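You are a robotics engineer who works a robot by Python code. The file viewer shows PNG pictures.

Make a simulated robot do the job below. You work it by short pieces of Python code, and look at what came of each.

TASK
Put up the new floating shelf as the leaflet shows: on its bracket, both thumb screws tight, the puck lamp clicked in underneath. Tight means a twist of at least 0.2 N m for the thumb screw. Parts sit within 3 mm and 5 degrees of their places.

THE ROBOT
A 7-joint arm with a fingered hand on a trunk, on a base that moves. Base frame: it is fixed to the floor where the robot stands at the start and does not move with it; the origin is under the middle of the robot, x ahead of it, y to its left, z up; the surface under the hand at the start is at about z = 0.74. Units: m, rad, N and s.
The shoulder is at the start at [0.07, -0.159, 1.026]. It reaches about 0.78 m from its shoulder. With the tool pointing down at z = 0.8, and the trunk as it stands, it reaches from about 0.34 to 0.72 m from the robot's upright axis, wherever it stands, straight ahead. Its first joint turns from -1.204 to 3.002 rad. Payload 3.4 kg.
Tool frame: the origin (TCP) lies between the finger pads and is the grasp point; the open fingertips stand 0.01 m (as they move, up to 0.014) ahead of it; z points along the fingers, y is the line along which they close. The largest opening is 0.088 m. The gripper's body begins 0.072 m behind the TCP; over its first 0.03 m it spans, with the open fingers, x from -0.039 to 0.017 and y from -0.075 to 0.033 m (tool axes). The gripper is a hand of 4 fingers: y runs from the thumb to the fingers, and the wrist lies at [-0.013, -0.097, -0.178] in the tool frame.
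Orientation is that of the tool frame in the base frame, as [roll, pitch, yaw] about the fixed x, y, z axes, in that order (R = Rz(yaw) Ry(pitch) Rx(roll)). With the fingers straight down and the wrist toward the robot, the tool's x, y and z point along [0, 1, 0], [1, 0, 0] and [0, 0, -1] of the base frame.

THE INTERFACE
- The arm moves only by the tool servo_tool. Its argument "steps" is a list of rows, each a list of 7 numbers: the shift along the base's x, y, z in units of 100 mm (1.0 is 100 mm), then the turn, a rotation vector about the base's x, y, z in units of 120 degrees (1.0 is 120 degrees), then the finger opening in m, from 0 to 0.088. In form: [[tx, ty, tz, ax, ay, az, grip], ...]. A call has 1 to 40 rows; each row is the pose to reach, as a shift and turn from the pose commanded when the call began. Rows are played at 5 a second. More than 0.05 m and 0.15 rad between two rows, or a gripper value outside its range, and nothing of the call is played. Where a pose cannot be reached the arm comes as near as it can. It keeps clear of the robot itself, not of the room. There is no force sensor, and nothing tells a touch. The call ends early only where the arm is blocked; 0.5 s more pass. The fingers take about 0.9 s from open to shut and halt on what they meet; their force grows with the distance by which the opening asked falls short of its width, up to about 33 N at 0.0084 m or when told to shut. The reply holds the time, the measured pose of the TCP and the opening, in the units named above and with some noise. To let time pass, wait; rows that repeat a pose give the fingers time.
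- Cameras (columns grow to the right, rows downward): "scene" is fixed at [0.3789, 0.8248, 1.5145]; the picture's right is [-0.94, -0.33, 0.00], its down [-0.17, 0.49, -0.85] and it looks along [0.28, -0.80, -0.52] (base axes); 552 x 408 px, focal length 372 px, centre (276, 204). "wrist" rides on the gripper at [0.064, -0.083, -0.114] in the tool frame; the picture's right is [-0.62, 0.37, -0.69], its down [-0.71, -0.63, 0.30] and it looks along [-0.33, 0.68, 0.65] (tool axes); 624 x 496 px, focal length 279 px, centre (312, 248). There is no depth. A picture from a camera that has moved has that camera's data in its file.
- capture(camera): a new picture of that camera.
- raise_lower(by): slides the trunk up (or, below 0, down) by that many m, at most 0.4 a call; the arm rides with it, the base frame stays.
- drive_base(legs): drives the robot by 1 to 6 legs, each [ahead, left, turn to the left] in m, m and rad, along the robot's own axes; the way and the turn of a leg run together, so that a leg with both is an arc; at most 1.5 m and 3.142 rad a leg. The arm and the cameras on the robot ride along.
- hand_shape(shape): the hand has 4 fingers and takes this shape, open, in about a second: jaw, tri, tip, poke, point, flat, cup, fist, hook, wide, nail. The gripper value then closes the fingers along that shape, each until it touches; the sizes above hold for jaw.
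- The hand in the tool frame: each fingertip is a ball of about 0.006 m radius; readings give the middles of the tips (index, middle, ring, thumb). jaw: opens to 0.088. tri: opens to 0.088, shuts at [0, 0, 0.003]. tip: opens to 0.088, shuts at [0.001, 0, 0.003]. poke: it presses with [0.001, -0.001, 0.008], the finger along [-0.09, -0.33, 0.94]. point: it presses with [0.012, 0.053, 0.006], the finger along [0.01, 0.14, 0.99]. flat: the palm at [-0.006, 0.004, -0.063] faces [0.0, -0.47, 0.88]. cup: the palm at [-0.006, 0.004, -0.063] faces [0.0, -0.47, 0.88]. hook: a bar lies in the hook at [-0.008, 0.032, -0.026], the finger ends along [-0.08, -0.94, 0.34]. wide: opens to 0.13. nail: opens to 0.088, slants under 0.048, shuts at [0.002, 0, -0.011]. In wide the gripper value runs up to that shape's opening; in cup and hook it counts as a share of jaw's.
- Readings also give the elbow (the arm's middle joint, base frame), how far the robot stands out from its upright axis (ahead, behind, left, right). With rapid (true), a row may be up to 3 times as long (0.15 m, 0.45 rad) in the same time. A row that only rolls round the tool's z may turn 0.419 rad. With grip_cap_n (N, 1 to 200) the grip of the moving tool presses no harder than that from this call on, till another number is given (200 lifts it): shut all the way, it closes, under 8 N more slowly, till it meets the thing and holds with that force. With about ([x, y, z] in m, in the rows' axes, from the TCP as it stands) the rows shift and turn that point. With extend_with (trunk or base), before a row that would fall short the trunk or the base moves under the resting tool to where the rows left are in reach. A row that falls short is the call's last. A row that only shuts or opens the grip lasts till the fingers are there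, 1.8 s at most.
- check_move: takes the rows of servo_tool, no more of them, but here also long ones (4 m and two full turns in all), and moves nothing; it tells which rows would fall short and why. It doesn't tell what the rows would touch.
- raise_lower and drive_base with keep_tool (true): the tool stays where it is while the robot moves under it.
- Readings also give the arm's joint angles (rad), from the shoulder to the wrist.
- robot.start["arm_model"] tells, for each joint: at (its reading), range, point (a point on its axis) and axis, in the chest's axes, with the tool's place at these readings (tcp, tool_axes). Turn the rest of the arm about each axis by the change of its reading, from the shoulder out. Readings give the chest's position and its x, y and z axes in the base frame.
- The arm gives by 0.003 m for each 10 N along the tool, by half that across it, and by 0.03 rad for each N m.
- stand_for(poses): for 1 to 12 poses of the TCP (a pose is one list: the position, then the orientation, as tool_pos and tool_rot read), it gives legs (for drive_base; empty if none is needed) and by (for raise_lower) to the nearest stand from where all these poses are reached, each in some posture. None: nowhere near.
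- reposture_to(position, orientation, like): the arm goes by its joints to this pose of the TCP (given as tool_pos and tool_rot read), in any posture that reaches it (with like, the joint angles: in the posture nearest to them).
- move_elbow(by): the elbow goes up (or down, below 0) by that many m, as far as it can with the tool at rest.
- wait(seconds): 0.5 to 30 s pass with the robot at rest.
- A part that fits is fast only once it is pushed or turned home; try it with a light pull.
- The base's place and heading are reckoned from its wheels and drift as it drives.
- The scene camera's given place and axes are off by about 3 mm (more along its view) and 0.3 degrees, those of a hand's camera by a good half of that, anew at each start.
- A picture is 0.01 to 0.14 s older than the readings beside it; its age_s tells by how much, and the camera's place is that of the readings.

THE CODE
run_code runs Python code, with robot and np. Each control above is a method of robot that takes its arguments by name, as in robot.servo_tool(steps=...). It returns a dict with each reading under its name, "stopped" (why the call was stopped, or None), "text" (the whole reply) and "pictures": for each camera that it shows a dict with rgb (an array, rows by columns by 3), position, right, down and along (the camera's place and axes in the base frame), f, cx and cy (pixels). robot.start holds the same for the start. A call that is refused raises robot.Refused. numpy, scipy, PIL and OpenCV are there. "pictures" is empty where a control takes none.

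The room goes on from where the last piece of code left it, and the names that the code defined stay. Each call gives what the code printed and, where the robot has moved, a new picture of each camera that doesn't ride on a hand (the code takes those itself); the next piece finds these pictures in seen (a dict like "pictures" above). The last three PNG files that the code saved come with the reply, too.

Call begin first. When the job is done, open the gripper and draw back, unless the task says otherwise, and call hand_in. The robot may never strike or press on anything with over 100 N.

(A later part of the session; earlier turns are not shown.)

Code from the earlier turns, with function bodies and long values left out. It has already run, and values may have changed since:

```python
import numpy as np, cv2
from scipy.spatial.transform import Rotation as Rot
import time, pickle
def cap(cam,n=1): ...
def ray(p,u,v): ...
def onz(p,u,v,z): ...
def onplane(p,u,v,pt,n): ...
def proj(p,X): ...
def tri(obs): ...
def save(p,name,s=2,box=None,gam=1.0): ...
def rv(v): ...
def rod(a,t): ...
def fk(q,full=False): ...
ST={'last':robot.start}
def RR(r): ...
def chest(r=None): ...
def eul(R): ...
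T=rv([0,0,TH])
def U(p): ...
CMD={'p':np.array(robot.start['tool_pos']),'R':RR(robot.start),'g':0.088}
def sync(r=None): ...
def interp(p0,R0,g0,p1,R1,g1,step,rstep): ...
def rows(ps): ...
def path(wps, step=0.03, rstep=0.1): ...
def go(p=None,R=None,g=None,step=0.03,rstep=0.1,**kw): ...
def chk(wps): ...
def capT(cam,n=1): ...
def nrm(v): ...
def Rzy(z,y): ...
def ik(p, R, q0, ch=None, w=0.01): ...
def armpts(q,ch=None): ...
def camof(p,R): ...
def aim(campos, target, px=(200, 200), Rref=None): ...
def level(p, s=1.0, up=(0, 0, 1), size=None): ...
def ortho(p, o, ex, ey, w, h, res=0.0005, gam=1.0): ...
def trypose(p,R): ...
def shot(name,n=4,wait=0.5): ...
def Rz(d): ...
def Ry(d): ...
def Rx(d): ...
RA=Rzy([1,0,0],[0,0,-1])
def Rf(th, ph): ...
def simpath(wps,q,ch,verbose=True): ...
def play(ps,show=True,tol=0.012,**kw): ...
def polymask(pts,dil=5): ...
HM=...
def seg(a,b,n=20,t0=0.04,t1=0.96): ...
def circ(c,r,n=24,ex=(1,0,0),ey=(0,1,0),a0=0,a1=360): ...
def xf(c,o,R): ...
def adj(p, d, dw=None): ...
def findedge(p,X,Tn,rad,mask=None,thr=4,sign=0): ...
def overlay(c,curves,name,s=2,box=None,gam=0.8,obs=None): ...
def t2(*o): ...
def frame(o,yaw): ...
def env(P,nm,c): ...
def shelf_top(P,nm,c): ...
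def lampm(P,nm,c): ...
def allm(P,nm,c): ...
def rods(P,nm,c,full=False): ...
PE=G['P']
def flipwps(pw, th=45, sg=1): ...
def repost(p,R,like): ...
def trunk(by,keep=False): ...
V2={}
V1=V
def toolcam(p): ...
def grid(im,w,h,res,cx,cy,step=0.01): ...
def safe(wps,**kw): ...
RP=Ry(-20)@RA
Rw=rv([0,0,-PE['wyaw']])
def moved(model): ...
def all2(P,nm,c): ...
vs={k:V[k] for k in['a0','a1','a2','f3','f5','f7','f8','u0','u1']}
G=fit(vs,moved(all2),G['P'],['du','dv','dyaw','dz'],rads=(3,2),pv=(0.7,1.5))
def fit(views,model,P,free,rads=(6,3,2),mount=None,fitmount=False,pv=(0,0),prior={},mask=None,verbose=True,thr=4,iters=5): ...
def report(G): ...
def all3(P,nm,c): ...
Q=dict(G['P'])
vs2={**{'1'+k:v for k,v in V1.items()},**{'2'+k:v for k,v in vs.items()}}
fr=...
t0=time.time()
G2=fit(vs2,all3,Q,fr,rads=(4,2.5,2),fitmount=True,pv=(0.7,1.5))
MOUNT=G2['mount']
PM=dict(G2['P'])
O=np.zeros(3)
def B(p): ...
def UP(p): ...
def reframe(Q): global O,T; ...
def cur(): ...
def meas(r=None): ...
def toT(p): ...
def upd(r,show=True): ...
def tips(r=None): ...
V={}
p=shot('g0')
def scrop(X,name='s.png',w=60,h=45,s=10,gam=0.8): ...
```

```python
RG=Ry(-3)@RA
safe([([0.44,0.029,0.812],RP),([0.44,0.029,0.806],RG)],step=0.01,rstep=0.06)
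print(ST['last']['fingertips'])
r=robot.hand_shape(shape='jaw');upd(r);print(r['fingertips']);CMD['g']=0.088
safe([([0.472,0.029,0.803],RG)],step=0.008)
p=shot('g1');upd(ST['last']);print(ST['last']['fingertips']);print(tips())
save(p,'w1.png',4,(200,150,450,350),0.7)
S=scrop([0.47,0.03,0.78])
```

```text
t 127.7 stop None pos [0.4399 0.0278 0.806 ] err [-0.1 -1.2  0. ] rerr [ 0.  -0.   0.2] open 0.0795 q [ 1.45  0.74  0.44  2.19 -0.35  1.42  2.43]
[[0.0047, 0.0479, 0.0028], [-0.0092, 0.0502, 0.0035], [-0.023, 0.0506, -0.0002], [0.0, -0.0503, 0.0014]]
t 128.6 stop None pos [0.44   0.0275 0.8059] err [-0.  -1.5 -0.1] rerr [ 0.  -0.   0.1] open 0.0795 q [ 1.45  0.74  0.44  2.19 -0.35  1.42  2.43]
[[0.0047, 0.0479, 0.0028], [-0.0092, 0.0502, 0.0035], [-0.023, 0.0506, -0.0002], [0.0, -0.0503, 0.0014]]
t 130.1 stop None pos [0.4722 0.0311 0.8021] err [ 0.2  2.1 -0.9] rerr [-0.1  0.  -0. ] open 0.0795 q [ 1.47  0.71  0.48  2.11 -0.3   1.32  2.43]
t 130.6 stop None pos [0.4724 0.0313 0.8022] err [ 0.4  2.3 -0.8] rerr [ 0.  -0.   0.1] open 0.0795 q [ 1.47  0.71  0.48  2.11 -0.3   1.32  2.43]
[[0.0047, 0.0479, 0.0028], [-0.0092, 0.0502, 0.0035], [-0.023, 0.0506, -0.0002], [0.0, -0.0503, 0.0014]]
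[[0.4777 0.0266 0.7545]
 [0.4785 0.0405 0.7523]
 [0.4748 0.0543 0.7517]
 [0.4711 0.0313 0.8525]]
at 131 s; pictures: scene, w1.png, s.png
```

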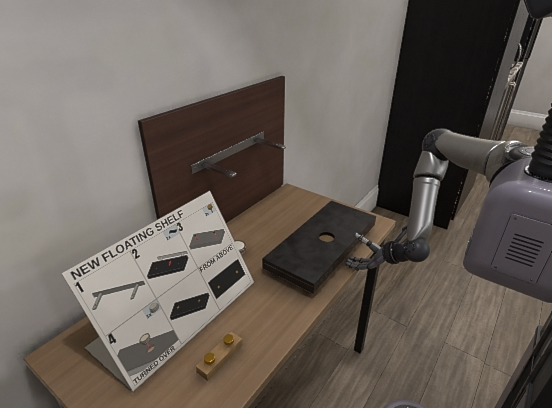

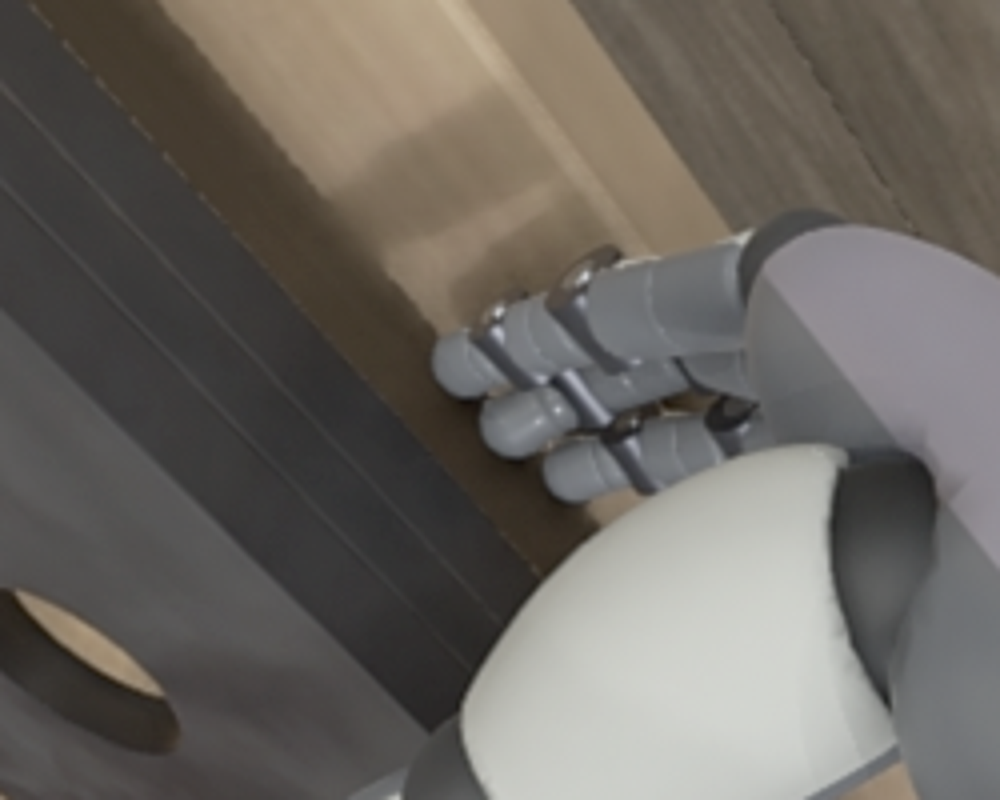

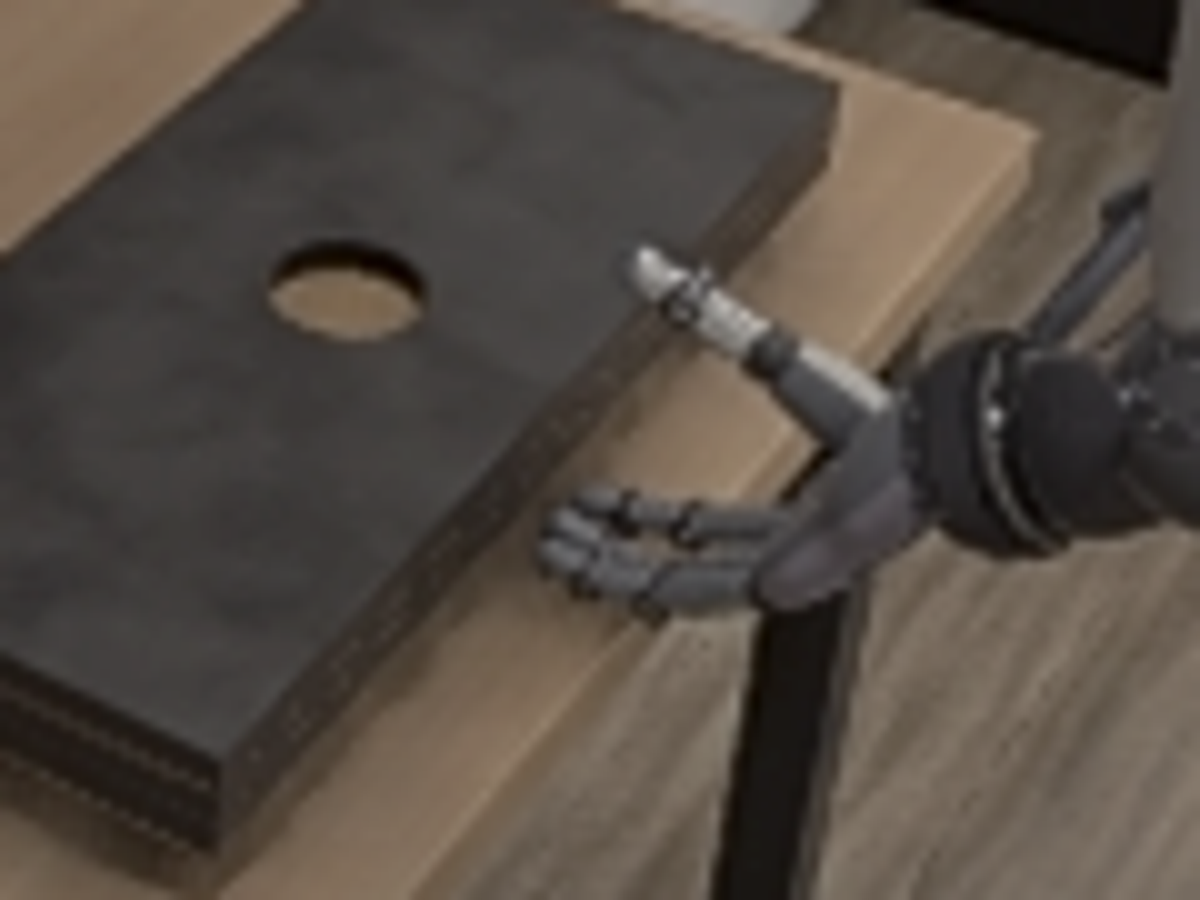

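```python
RG=Ry(8)@RA
safe([([0.472,0.028,0.802],RG,0.072)],step=0.008,rstep=0.05)
r=robot.wait(seconds=0.5);upd(r);print(r['fingertips']);print(tips())
for u in (0.485,0.497,0.508):
    safe([([u-0.002,0.028,0.7975],RG),([u,0.028,0.7975],RG)],step=0.006);print(ST['last']['fingertips'])
p=shot('g2');upd(ST['last']);print(tips())
save(p,'w1.png',4,(200,150,450,450),0.7)
S=scrop([0.49,0.03,0.78])
```

```text
t 135.3 stop None pos [0.4726 0.0266 0.8028] err [ 0.6 -1.4  0.8] rerr [ 0.1 -0.1  0.2] open 0.0724 q [ 1.66  0.74  0.43  2.19 -0.08  1.12  2.35]
t 135.8 stop None pos [0.4728 0.0264 0.8029] err [ 0.8 -1.6  0.9] rerr [ 0.1 -0.1  0.2] open 0.0724 q [ 1.66  0.74  0.43  2.19 -0.08  1.12  2.35]
[[0.005, 0.0418, 0.0042], [-0.0095, 0.0421, 0.0035], [-0.0234, 0.0422, 0.0001], [0.0001, -0.0431, 0.0032]]
[[0.4712 0.0215 0.7609]
 [0.4705 0.036  0.7607]
 [0.467  0.0498 0.7611]
 [0.4818 0.0262 0.8452]]
t 137.1 stop None pos [0.4865 0.0259 0.7975] err [ 1.5 -2.1  0. ] rerr [ 0.1 -0.2  0. ] open 0.0724 q [ 1.65  0.72  0.45  2.14 -0.07  1.09  2.35]
[[0.005, 0.0418, 0.0042], [-0.0095, 0.0421, 0.0035], [-0.0234, 0.0422, 0.0001], [0.0001, -0.0431, 0.0032]]
t 138.1 stop None pos [0.4981 0.0261 0.7989] err [ 1.1 -1.9  1.4] rerr [ 0.1 -0.2  0.2] open 0.0724 q [ 1.66  0.71  0.46  2.1  -0.04  1.05  2.34]
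[[0.005, 0.0418, 0.0042], [-0.0095, 0.0421, 0.0035], [-0.0234, 0.0422, 0.0001], [0.0001, -0.0431, 0.0032]]
t 139.0 stop None pos [0.5097 0.0281 0.7976] err [1.7 0.1 0.1] rerr [ 0.1 -0.3  0.1] open 0.0724 q [ 1.66  0.7   0.47  2.08 -0.02  1.02  2.34]
[[0.0049, 0.0428, 0.0027], [-0.0095, 0.0421, 0.0035], [-0.0234, 0.0422, 0.0001], [0.0001, -0.0431, 0.0032]]
t 139.5 stop None pos [0.51   0.0282 0.7978] err [2.  0.2 0.3] rerr [ 0.1 -0.3  0.2] open 0.0717 q [ 1.66  0.7   0.47  2.08 -0.02  1.02  2.34]
[[0.5085 0.023  0.7561]
 [0.5078 0.0377 0.7556]
 [0.5044 0.0516 0.756 ]
 [0.519  0.028  0.8401]]
at 140 s; pictures: scene, w1.png, s.png
```

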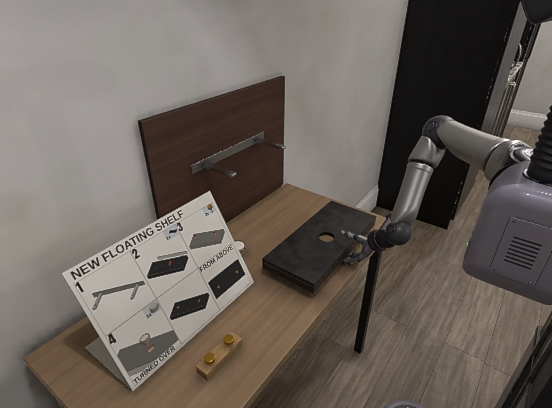

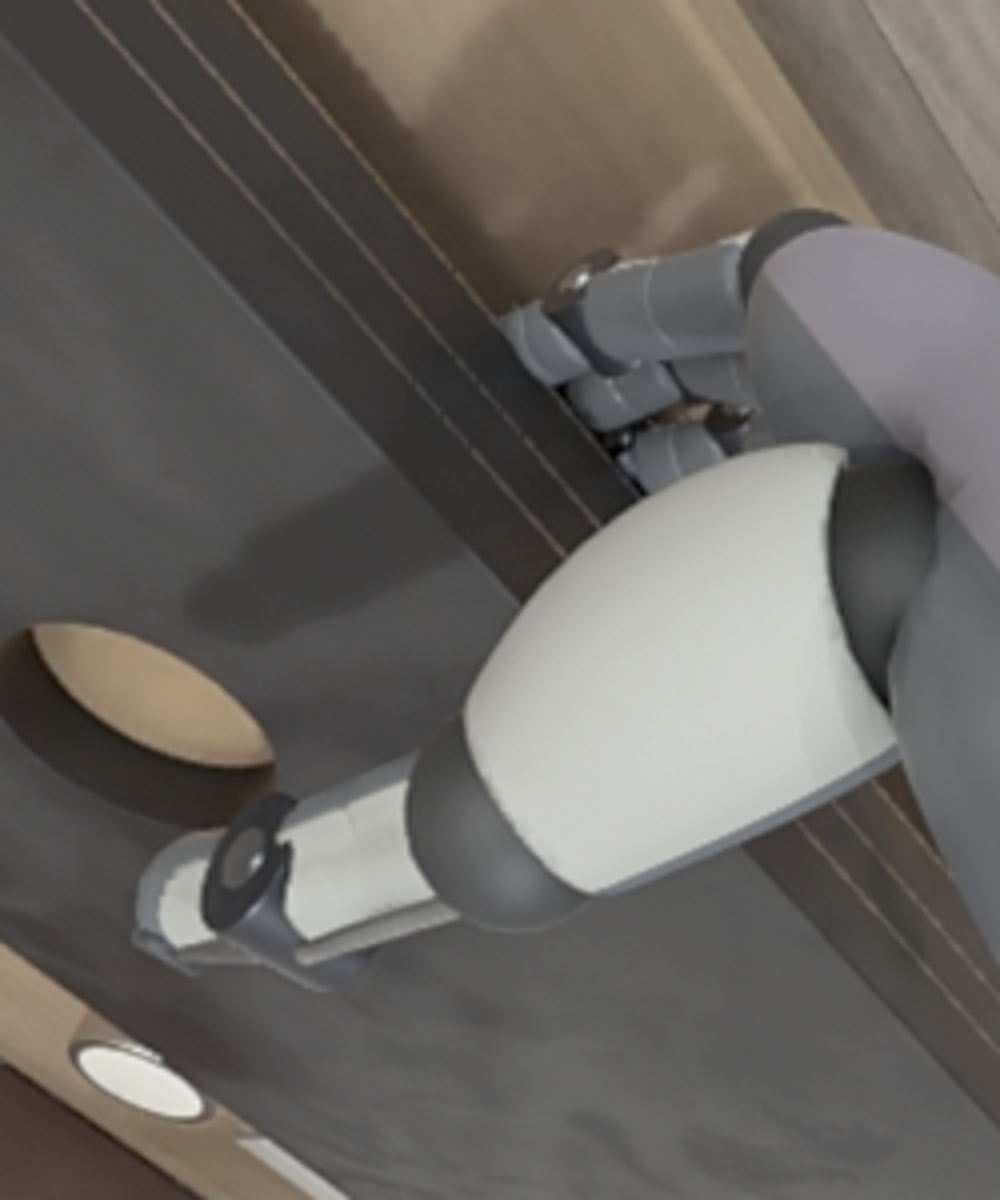

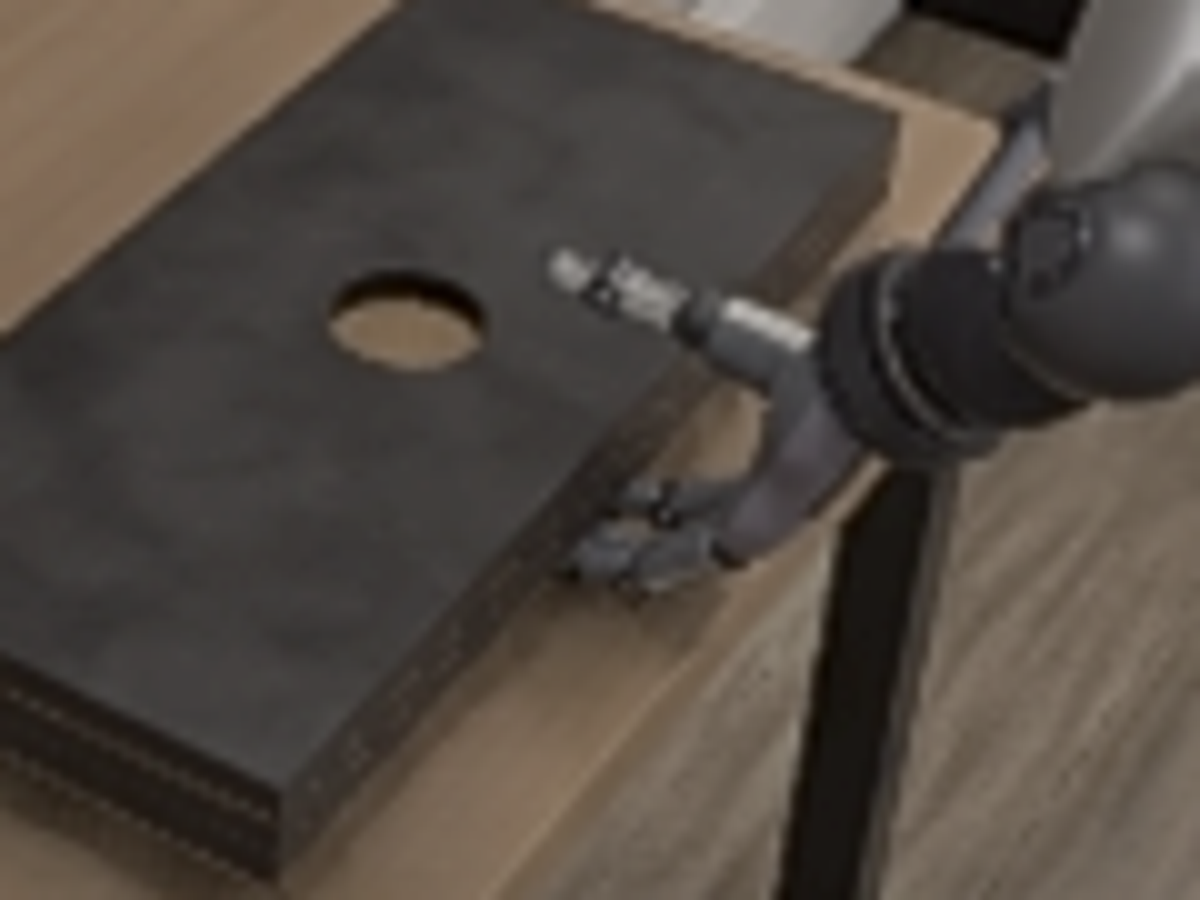

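```python
RG=Ry(4)@RA
play(path([([0.509,0.028,0.794],Ry(6)@RA,0.058),([0.510,0.028,0.7905],RG,0.046)],step=0.002))
r=robot.wait(seconds=0.5);upd(r);print(r['fingertips'])
play(path([(None,None,0.036)]));play(path([(None,None,0.0)]))
p=shot('g3');upd(ST['last']);print(ST['last']['fingertips']);print(tips())
save(p,'w1.png',2,None,0.7)
S=scrop([0.49,0.03,0.78])
```

```text
t 141.0 stop None pos [0.511  0.0274 0.7913] err [ 1.  -0.6  0.8] rerr [0.1 0.3 0.1] open 0.0475 q [ 1.59  0.7   0.49  2.04 -0.11  1.08  2.38]
t 141.5 stop None pos [0.511  0.0273 0.7911] err [ 1.  -0.7  0.6] rerr [-0.   0.4  0.2] open 0.046 q [ 1.59  0.69  0.49  2.04 -0.11  1.08  2.38]
[[0.0043, 0.029, 0.0028], [-0.0101, 0.0287, 0.0037], [-0.0238, 0.0289, -0.0004], [-0.0001, -0.0299, 0.0018]]
t 142.8 stop None pos [0.5103 0.0264 0.7896] err [ 0.3 -1.6 -0.9] rerr [0.1 0.3 0.1] open 0.037 q [ 1.59  0.69  0.49  2.04 -0.11  1.08  2.38]
t 143.6 stop None pos [0.5115 0.0269 0.7901] err [ 1.5 -1.1 -0.4] rerr [-0.1  0.3  0.1] open 0.0299 q [ 1.59  0.69  0.49  2.04 -0.11  1.09  2.38]
t 144.1 stop None pos [0.5115 0.0269 0.7901] err [ 1.5 -1.1 -0.4] rerr [-0.   0.1  0. ] open 0.0299 q [ 1.59  0.69  0.49  2.03 -0.11  1.09  2.38]
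[[0.006, 0.0254, 0.0032], [-0.0089, 0.0274, 0.0039], [-0.0236, 0.027, 0.0003], [0.0011, -0.0181, 0.0016]]
[[0.5128 0.0209 0.7645]
 [0.5134 0.0358 0.7625]
 [0.5098 0.0505 0.7631]
 [0.5143 0.0258 0.808 ]]
at 144 s; pictures: scene, w1.png, s.png
```

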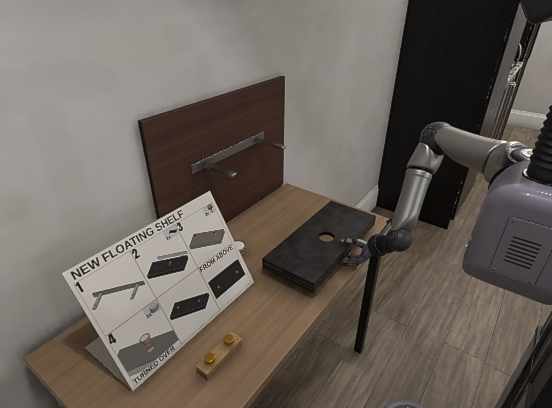

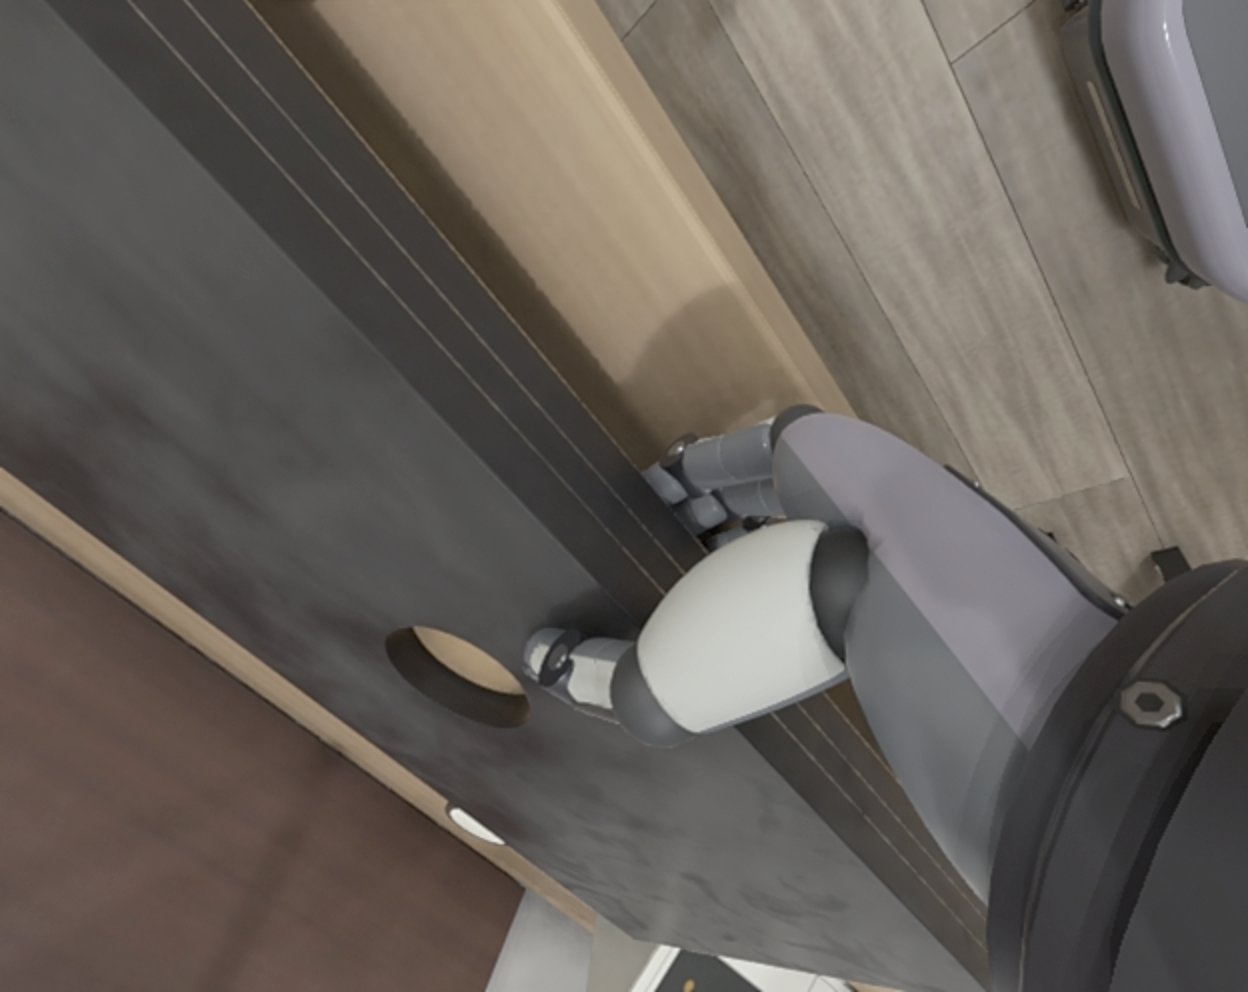

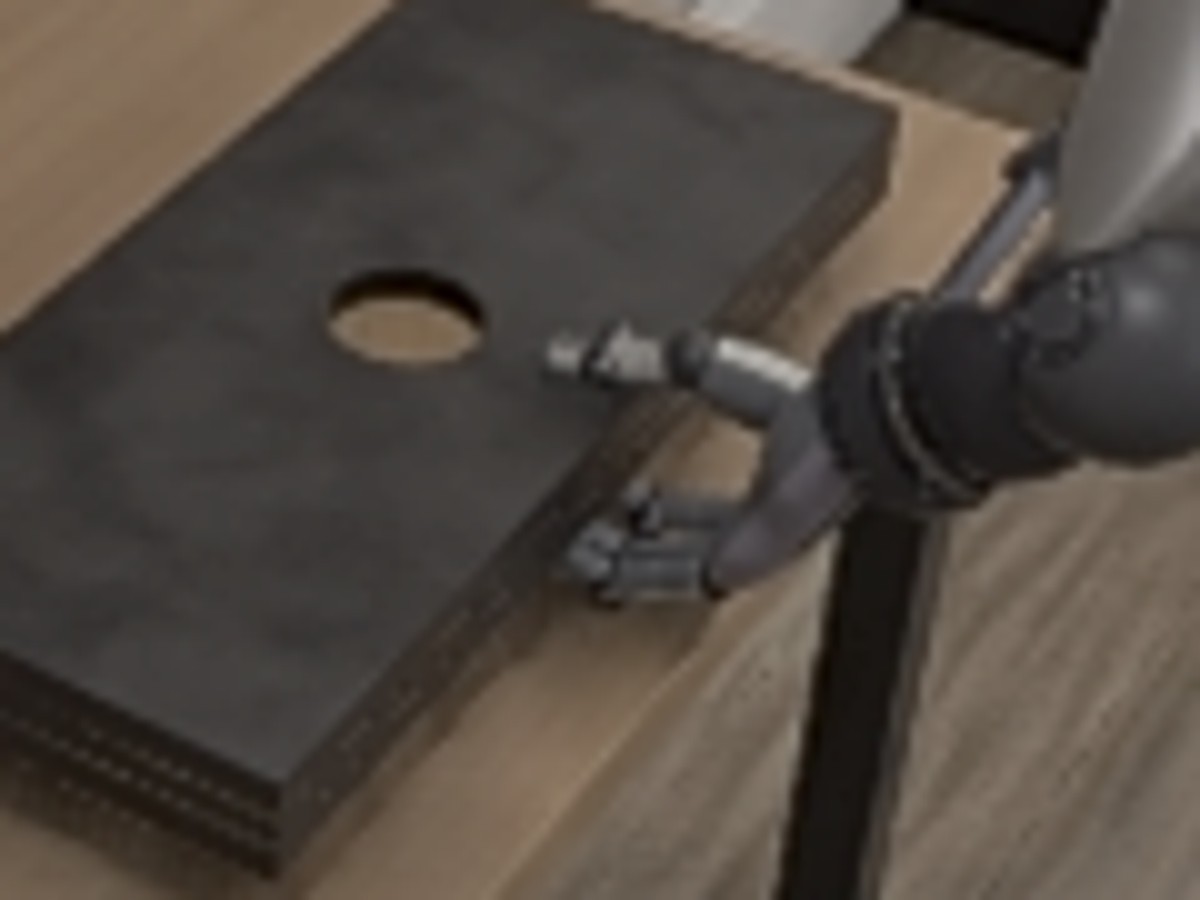

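```python
def shelf_local(cp,n=30):
    a,b,c=0.09,0.21,0.019;M={}
    vis={'F':cp[0]<-a,'B':cp[0]>a,'R':cp[1]<-b,'L':cp[1]>b,'P':cp[2]<-c,'T':cp[2]>c}
    ca={'F':-a,'B':a};cb={'R':-b,'L':b};cc={'P':-c,'T':c}
    for i in ca:
        for k in cc:
            if vis[i] or vis[k]: M[i+k]=seg([ca[i],-b,cc[k]],[ca[i],b,cc[k]],n if i=='B' else 2*n,.01,.99)
        for j in cb:
            if vis[i]!=vis[j]: M[i+j]=seg([ca[i],cb[j],-c],[ca[i],cb[j],c],4,.2,.8)
    for j in cb:
        for k in cc:
            if vis[j] or vis[k]: M[j+k]=seg([-a,cb[j],cc[k]],[a,cb[j],cc[k]],14)
    if vis['P']:
        d=cp[:2]-[-.01,0];an=np.degrees(np.arctan2(d[1],d[0]))
        M['kN']=circ([-.01,0,-c],.0255,14,a0=an-75,a1=an+75);M['kF']=circ([-.01,0,-c],.0255,14,a0=an+105,a1=an+255)
    return M
def posemodel(local,o0,R0,pre='x'):
    def get(P): return o0+np.array([P[pre+'u'],P[pre+'v'],P[pre+'z']]),rv([P[pre+'a'],P[pre+'b'],P[pre+'c']])@R0
    def m(P,nm,c):
        o,R=get(P);return {k:xf(v,o,R) for k,v in local((c['position']-o)@R).items()}
    return m,get
XK=['xu','xv','xz','xa','xb','xc']
HG=polymask([(580,520),(620,470),(680,430),(795,402),(870,420),(950,462),(1135,600),(1248,555),(1248,992),(985,992),(985,900),(850,680),(660,758),(580,750),(498,705),(515,630),(630,625),(650,590)],4)
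def shelfpose(views,o0,R0,rads=(8,4,2,1.5),mask=None,verbose=True,thr=2.5,img=None):
    m,get=posemodel(shelf_local,o0,R0)
    G=fit(views,m,{k:0. for k in XK},XK,rads=rads,mask=HG if mask is None else mask,verbose=verbose,thr=thr,prior={k:0.02 if i<3 else 0.1 for i,k in enumerate(XK)})
    if verbose: report(G)
    if img:
        k=list(views)[0];overlay(G['cams'][k],m(G['P'],k,views[k]),img,gam=0.7,obs=G['obs'][k])
    return get(G['P'])
def deg(R): return np.round(np.degrees(Rot.from_matrix(R).as_rotvec()),2)
RS0=np.diag([1.,-1,-1])
so,sR=shelfpose({'g3':V['g3']},np.array([.5767,.0302,.7865]),RS0);print(so,deg(sR@RS0.T))
def inhand(o,R,tool): return tool[1].T@(o-tool[0]),tool[1].T@R
def outhand(h,tool): return tool[0]+tool[1]@h[0],tool[1]@h[1]
RH0=RA.T@RS0
H=inhand(so,sR,V['g3']['tool']);print('in hand',H[0],deg(H[1]@RH0.T))
play(path([([0.510,0.028,0.7955],Ry(0)@RA)],step=0.002,rstep=0.02))
p=shot('g4');upd(ST['last']);print(ST['last']['fingertips'])
so,sR=shelfpose({'g':p},*outhand(H,p['tool']),rads=(12,8,4,2,1.5),img='w1.png');print(so,deg(sR@RS0.T))
H=inhand(so,sR,p['tool']);print('in hand',H[0],deg(H[1]@RH0.T))
```

```text
n 118 med 0.158 in<.7 0.89 xu=0.4(0.1) xv=-0.3(0.1) xz=-1.3(0.1) xa=-0.9(0.4) xb=9.9(0.5) xc=-2.6(0.5)
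g3 FP:39/0.0 FT:23/-0.0 BP:25/0.0 RP:9/0.1 kN:8/0.2 kF:14/-0.1
[0.5771 0.0299 0.7852] [-0.05  0.57 -0.15]
in hand [-0.0029  0.0002  0.0658] [ 3.51  0.17 -0.05]
t 145.5 stop None pos [0.5116 0.0265 0.7941] err [ 1.6 -1.5 -1.4] rerr [0.1 0.8 0.1] open 0.0296 q [ 1.56  0.7   0.49  2.03 -0.18  1.14  2.4 ]
t 146.0 stop None pos [0.5116 0.0265 0.794 ] err [ 1.6 -1.5 -1.5] rerr [0.1 0.9 0.1] open 0.0296 q [ 1.56  0.7   0.49  2.03 -0.18  1.14  2.4 ]
[[0.006, 0.0254, 0.0032], [-0.0089, 0.0274, 0.0039], [-0.0236, 0.027, 0.0003], [0.0011, -0.0181, 0.0016]]
n 97 med 0.195 in<.7 0.88 xu=0.5(0.1) xv=-13.6(0.3) xz=0.1(0.1) xa=-1.5(0.6) xb=49.2(0.5) xc=3.6(0.9)
g FP:39/0.0 FT:21/-0.1 BP:24/0.0 RP:4/-0.6 kN:4/-0.2 kF:5/0.0
[0.5778 0.016  0.7928] [-0.01  0.23  0.11]
in hand [0.0106 0.0001 0.0663] [ 0.7  -0.04 -0.13]
at 146 s; pictures: scene, w1.png
```

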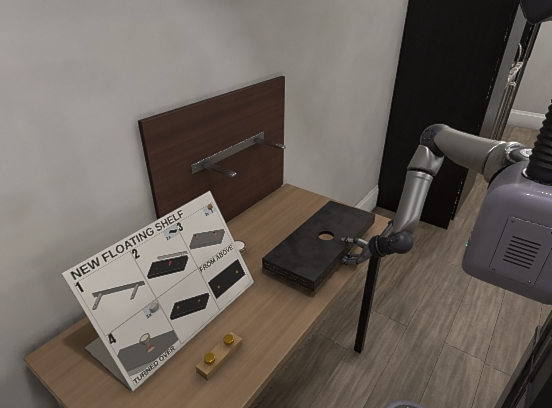

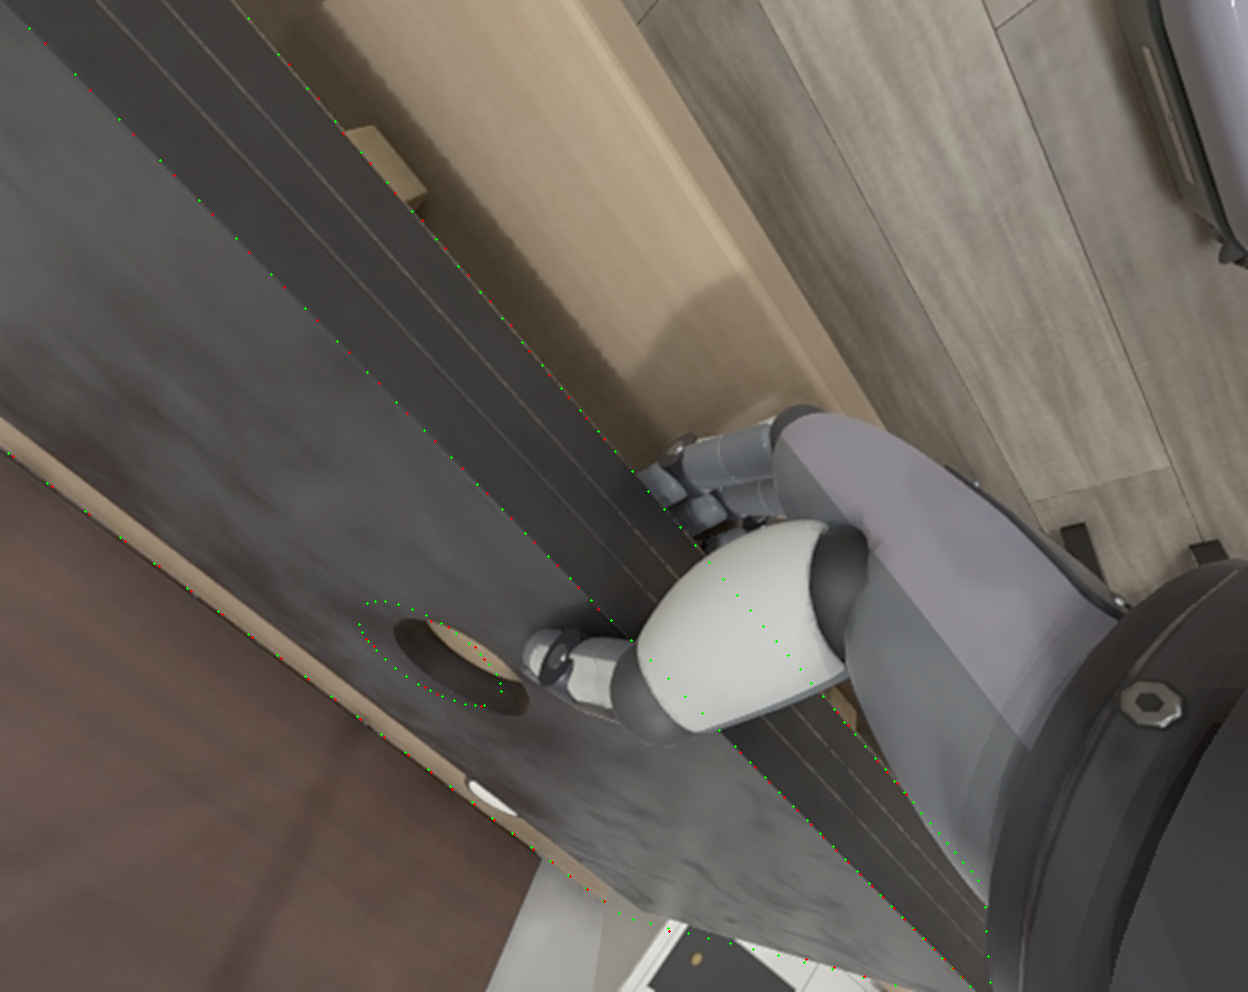

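```python
so,sR=shelfpose({'g3':V['g3']},np.array([.5767,.0302,.7865]),RS0,verbose=False);H=inhand(so,sR,V['g3']['tool'])
so,sR=shelfpose({'g':p},*outhand(H,p['tool']),rads=(4,3,2,1.5),img='w1.png');print(so,deg(sR@RS0.T))
H=inhand(so,sR,p['tool']);print('in hand',H[0],deg(H[1]@RH0.T))
c=adj(p,MOUNT);print('batten',onz(c,376/2,126/2,.7407),onz(c,427/2,190/2,.7407))
```

```text
n 55 med 0.791 in<.7 0.45 xu=4.1(0.2) xv=-1.0(0.2) xz=-2.7(0.1) xa=22.2(0.9) xb=15.7(1.4) xc=31.9(1.1)
g FT:24/-0.0 BP:18/-0.2 RP:1/0.3 kN:8/-0.0 kF:4/-0.2
[0.5815 0.0285 0.7901] [ 1.38 -1.68  1.71]
in hand [-0.0019  0.0028  0.0699] [ 2.61 -1.64  1.25]
batten [ 0.507  -0.1004  0.7407] [ 0.5074 -0.082   0.7407]
at 146 s; pictures: w1.png
```

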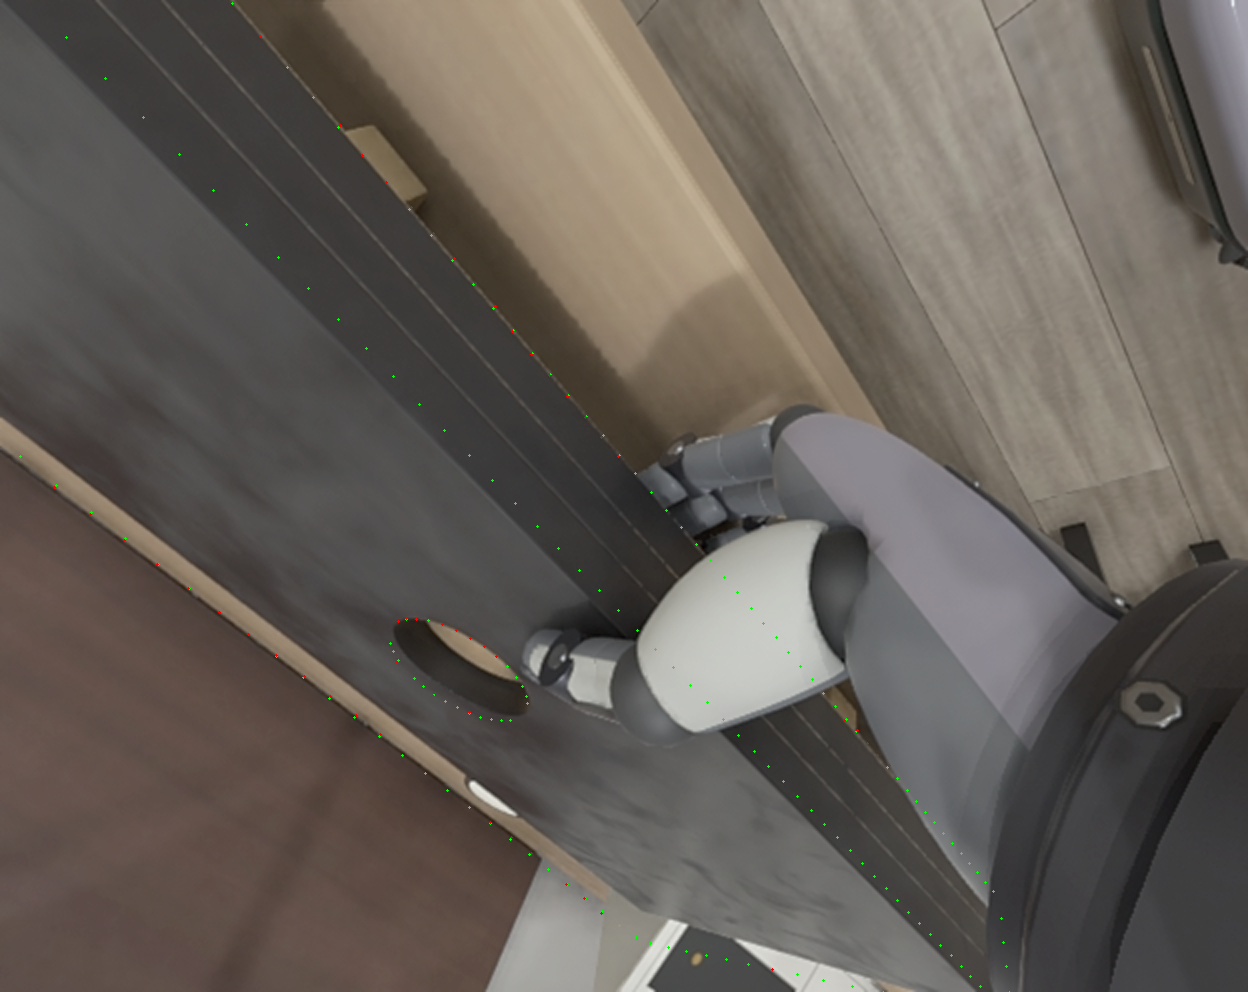

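```python
def score(c,curves,mask,thr=2.5):
    s=0
    for k,cv in curves.items():
        ok,uv,n=findedge(c,cv[0],cv[1],1.5,mask,thr)
        if ok.any(): s+=(np.abs(((proj(c,cv[0][ok])-uv[ok])*n[ok]).sum(1))<0.6).sum()
    return s
def track(p,H,pit=(-6,-3,0,3,6),rol=(0,),img='w1.png',mask=None):
    mask=HG if mask is None else mask;best=None;c=adj(p,MOUNT)
    for a in pit:
      for b in rol:
        D=Rx(a)@Rz(b);h=(D@H[0],D@H[1])
        o,R=shelfpose({'g':p},*outhand(h,p['tool']),rads=(5,3,2),mask=mask,verbose=False)
        s=score(c,{k:xf(v,o,R) for k,v in shelf_local((c['position']-o)@R).items()},mask)
        if best is None or s>best[0]: best=(s,o,R)
    o,R=shelfpose({'g':p},best[1],best[2],rads=(2,1.5),mask=mask,img=img)
    h=inhand(o,R,p['tool']);print('shelf',o,'tilt',deg(R@(RS0.T if R[2,2]<0 else np.eye(3))),'| in hand',np.round(h[0]*1e3,1),deg(h[1]@RH0.T))
    return o,R,h
so,sR,H=track(p,H)
```

```text
n 121 med 0.167 in<.7 0.88 xu=0.0(0.1) xv=-0.0(0.1) xz=-0.0(0.1) xa=0.1(0.4) xb=-0.0(0.4) xc=0.1(0.5)
g FP:40/0.0 FT:25/0.1 BP:26/-0.0 RP:11/0.2 kN:8/0.0 kF:11/-0.3
shelf [0.5795 0.0283 0.7878] tilt [0.02 2.3  0.17] | in hand [-1.7  5.1 68. ] [-1.37 -0.09 -0.09]
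at 146 s; pictures: w1.png
```

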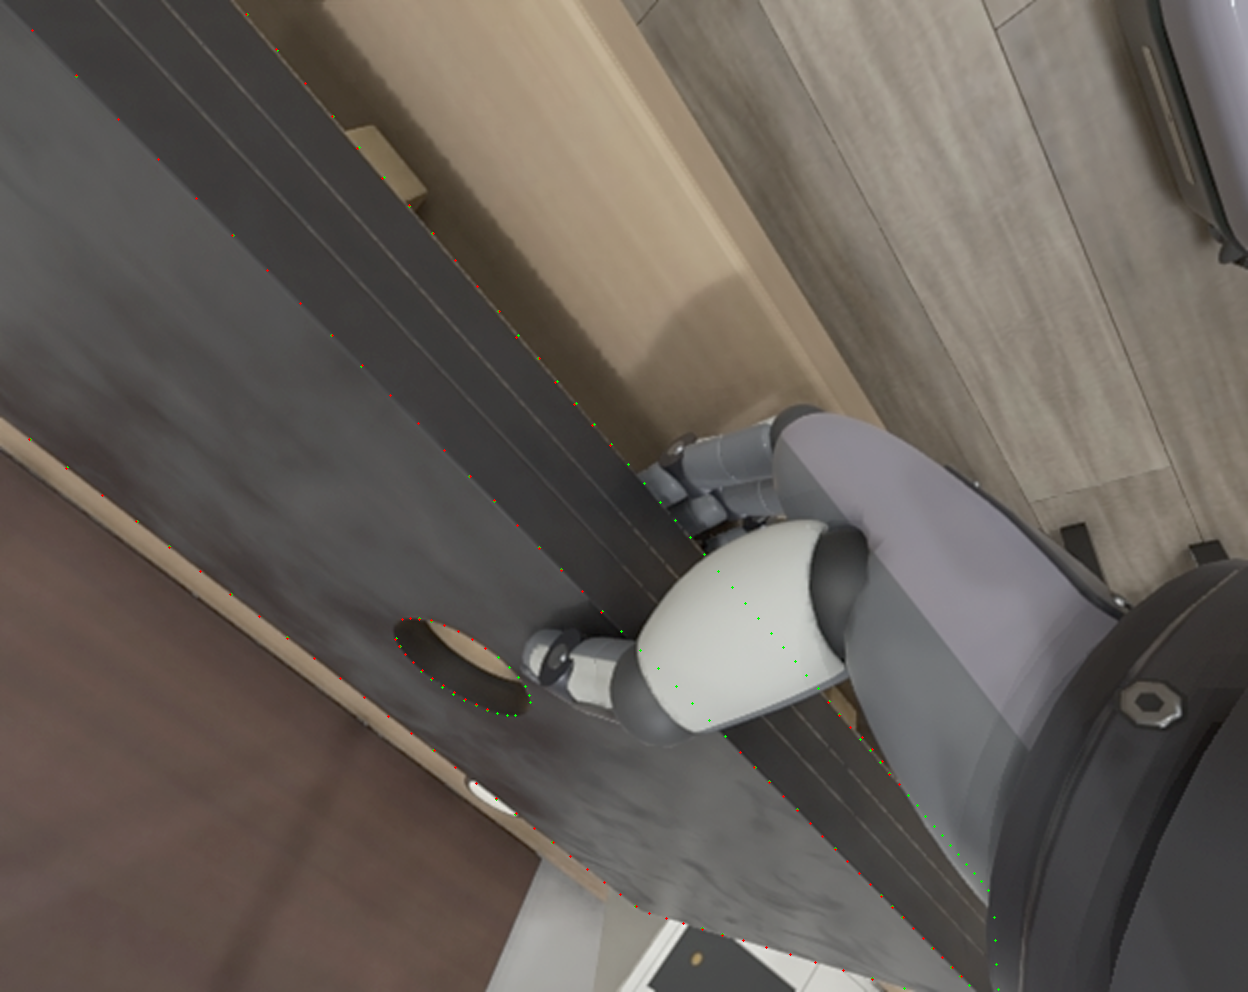

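```python
for u in (0.49,0.47,0.453):
    play(path([([u,0.028,0.793],RA)],step=0.005))
    p=shot('g5');so,sR,H=track(p,H,pit=(-2,0,2));print(ST['last']['fingertips'])
```

```text
t 147.5 stop None pos [0.4945 0.0255 0.7933] err [ 4.5 -2.5  0.3] rerr [ 0.1  0.6 -0. ] open 0.0296 q [ 1.54  0.72  0.48  2.08 -0.22  1.2   2.41]
n 120 med 0.14 in<.7 0.9 xu=0.1(0.1) xv=0.0(0.1) xz=-0.0(0.1) xa=0.1(0.3) xb=-0.1(0.4) xc=0.1(0.5)
g FP:40/-0.0 FT:24/0.0 BP:26/-0.0 RP:11/0.1 kN:8/0.0 kF:11/-0.2
shelf [0.5616 0.0296 0.7872] tilt [-0.04  1.59  0.14] | in hand [-4.1  5.4 67.2] [-1.01 -0.12 -0.15]
[[0.006, 0.0254, 0.0032], [-0.0089, 0.0274, 0.0039], [-0.0236, 0.027, 0.0003], [0.0011, -0.0181, 0.0016]]
t 149.5 stop None pos [0.4711 0.0265 0.7935] err [ 1.1 -1.5  0.5] rerr [0.1 0.4 0.1] open 0.0296 q [ 1.51  0.73  0.47  2.13 -0.25  1.26  2.41]
n 122 med 0.16 in<.7 0.94 xu=0.0(0.1) xv=0.0(0.2) xz=-0.0(0.1) xa=0.0(0.4) xb=-0.1(0.4) xc=-0.1(0.5)
g FP:41/-0.0 FT:25/0.1 BP:26/-0.1 RP:11/0.1 kN:8/-0.1 kF:11/-0.1
shelf [0.5417 0.0311 0.7861] tilt [0.13 1.27 0.18] | in hand [-4.6  6.8 70.7] [-0.8  -0.22  0.07]
[[0.006, 0.0254, 0.0032], [-0.0089, 0.0274, 0.0039], [-0.0236, 0.027, 0.0003], [0.0011, -0.0181, 0.0016]]
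t 151.1 stop None pos [0.4565 0.026  0.792 ] err [ 3.5 -2.  -1. ] rerr [0.1 0.2 0.1] open 0.0296 q [ 1.51  0.72  0.44  2.17 -0.27  1.31  2.43]
n 123 med 0.169 in<.7 0.96 xu=0.0(0.1) xv=0.0(0.2) xz=-0.0(0.1) xa=-0.0(0.4) xb=-0.0(0.4) xc=0.0(0.5)
g FP:41/-0.1 FT:25/0.0 BP:26/-0.1 RP:11/0.2 kN:9/-0.2 kF:11/-0.1
shelf [0.5279 0.0303 0.7857] tilt [0.12 1.09 0.29] | in hand [-4.3  5.9 71.5] [-0.79 -0.27  0.06]
[[0.006, 0.0254, 0.0032], [-0.0089, 0.0274, 0.0039], [-0.0236, 0.027, 0.0003], [0.0011, -0.0181, 0.0016]]
at 152 s; pictures: scene, w1.png
```

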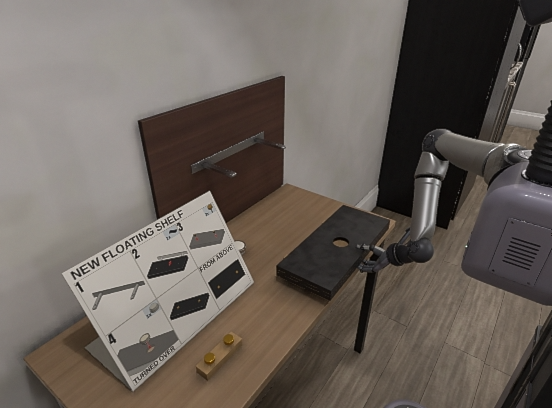

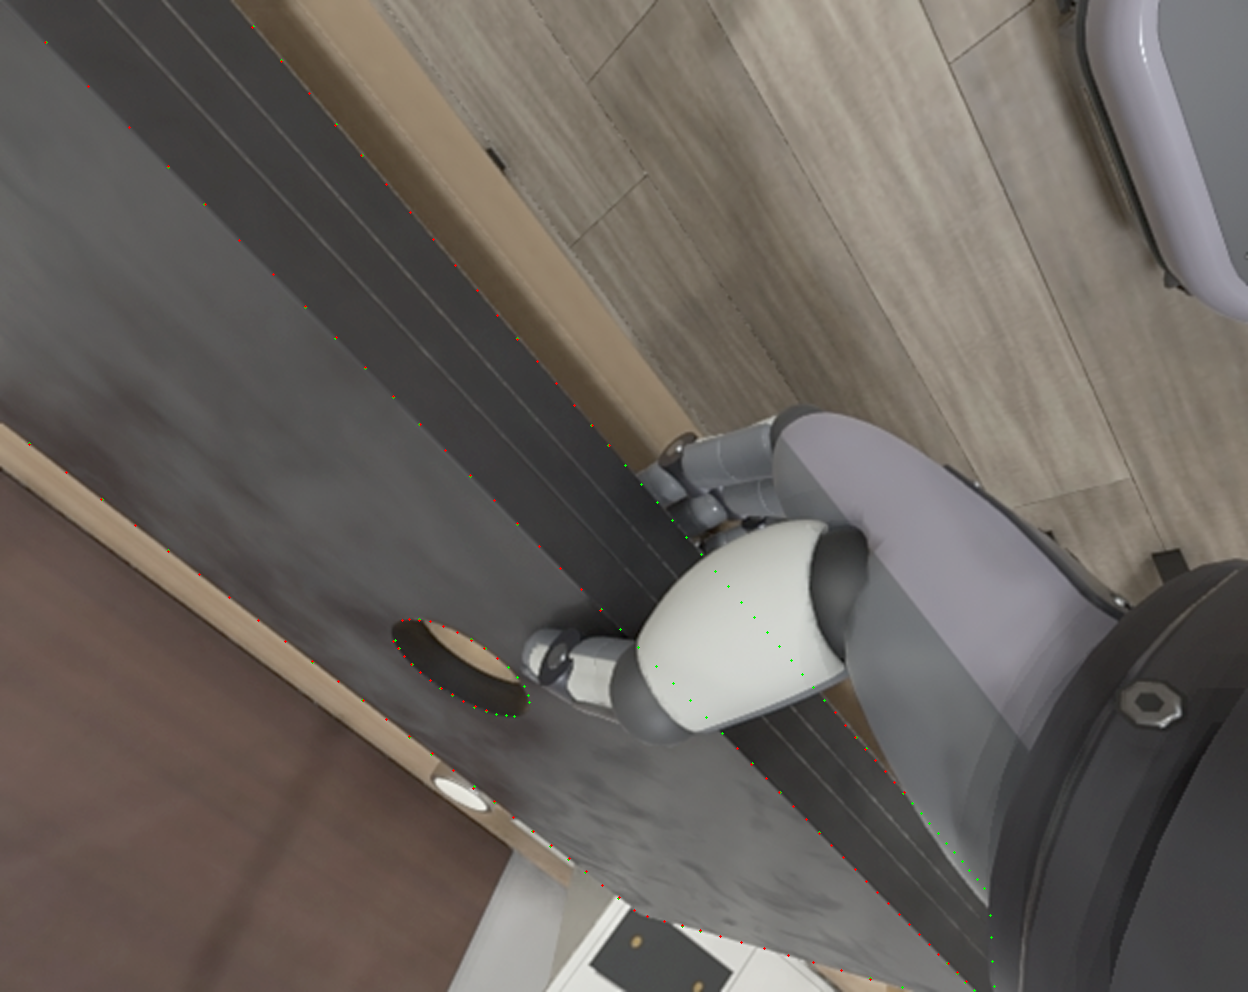

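```python
A=[];Bq=[]
for d in (V1,V2,V):
    for k,p_ in d.items():
        if 'tool' in p_:
            t,R=p_['tool'];A.append(R.T@(p_['position']-t));Bq.append(R.T@np.array([p_['right'],p_['down'],p_['along']]).T)
A=np.array(A);print(A.mean(0),A.std(0));print(np.round((A-A.mean(0))*1e3,1)[-12:])
Rm=Rot.from_matrix(np.array(Bq)).mean();print(Rm.as_matrix(),np.std((Rot.from_matrix(np.array(Bq))*Rm.inv()).as_rotvec(),0))
for i in range(4):
    r=robot.wait(seconds=0.5);c=robot.capture(camera='wrist')['pictures']['wrist'];print(r['tool_pos'],r['tool_rot'],c['position'],r['chest position'],r['joint angles'])
```

```text
[ 0.0643 -0.0832 -0.1142] [0.001  0.0009 0.0011]
[[ 0.2 -1.  -0.6]
 [ 0.4 -1.7  0.5]
 [ 0.2  0.1  0.3]
 [-1.6  0.3  0.5]
 [-0.2 -0.6  2.1]
 [ 0.   0.5  0.8]
 [-1.5 -0.3  0.3]
 [ 0.4 -0.2  1.4]
 [ 0.9 -1.1 -0. ]
 [-0.1 -0.6  0.3]
 [ 1.2 -0.8  0.6]
 [-0.6 -0.6  2.7]]
[[-0.6197 -0.7145 -0.3247]
 [ 0.3687 -0.6302  0.6833]
 [-0.6929  0.3037  0.654 ]] [0.0015 0.0015 0.001 ]
[0.4415, -0.1095, 0.792] [-1.576, 0.001, -1.863] [ 0.3168 -0.1387  0.8763] [0.094, 0.173, 1.1616] [1.506, 0.723, 0.44, 2.166, -0.269, 1.316, 2.429]
[0.4415, -0.1095, 0.792] [-1.576, 0.001, -1.863] [ 0.3168 -0.1387  0.8763] [0.094, 0.173, 1.1616] [1.506, 0.723, 0.44, 2.166, -0.269, 1.316, 2.429]
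[0.4415, -0.1095, 0.792] [-1.576, 0.001, -1.864] [ 0.3168 -0.1387  0.8763] [0.094, 0.173, 1.1616] [1.506, 0.723, 0.44, 2.166, -0.269, 1.316, 2.429]
[0.4415, -0.1095, 0.792] [-1.575, 0.001, -1.863] [ 0.3168 -0.1387  0.8763] [0.094, 0.173, 1.1616] [1.506, 0.723, 0.44, 2.166, -0.269, 1.316, 2.429]
at 154 s; pictures: scene
```

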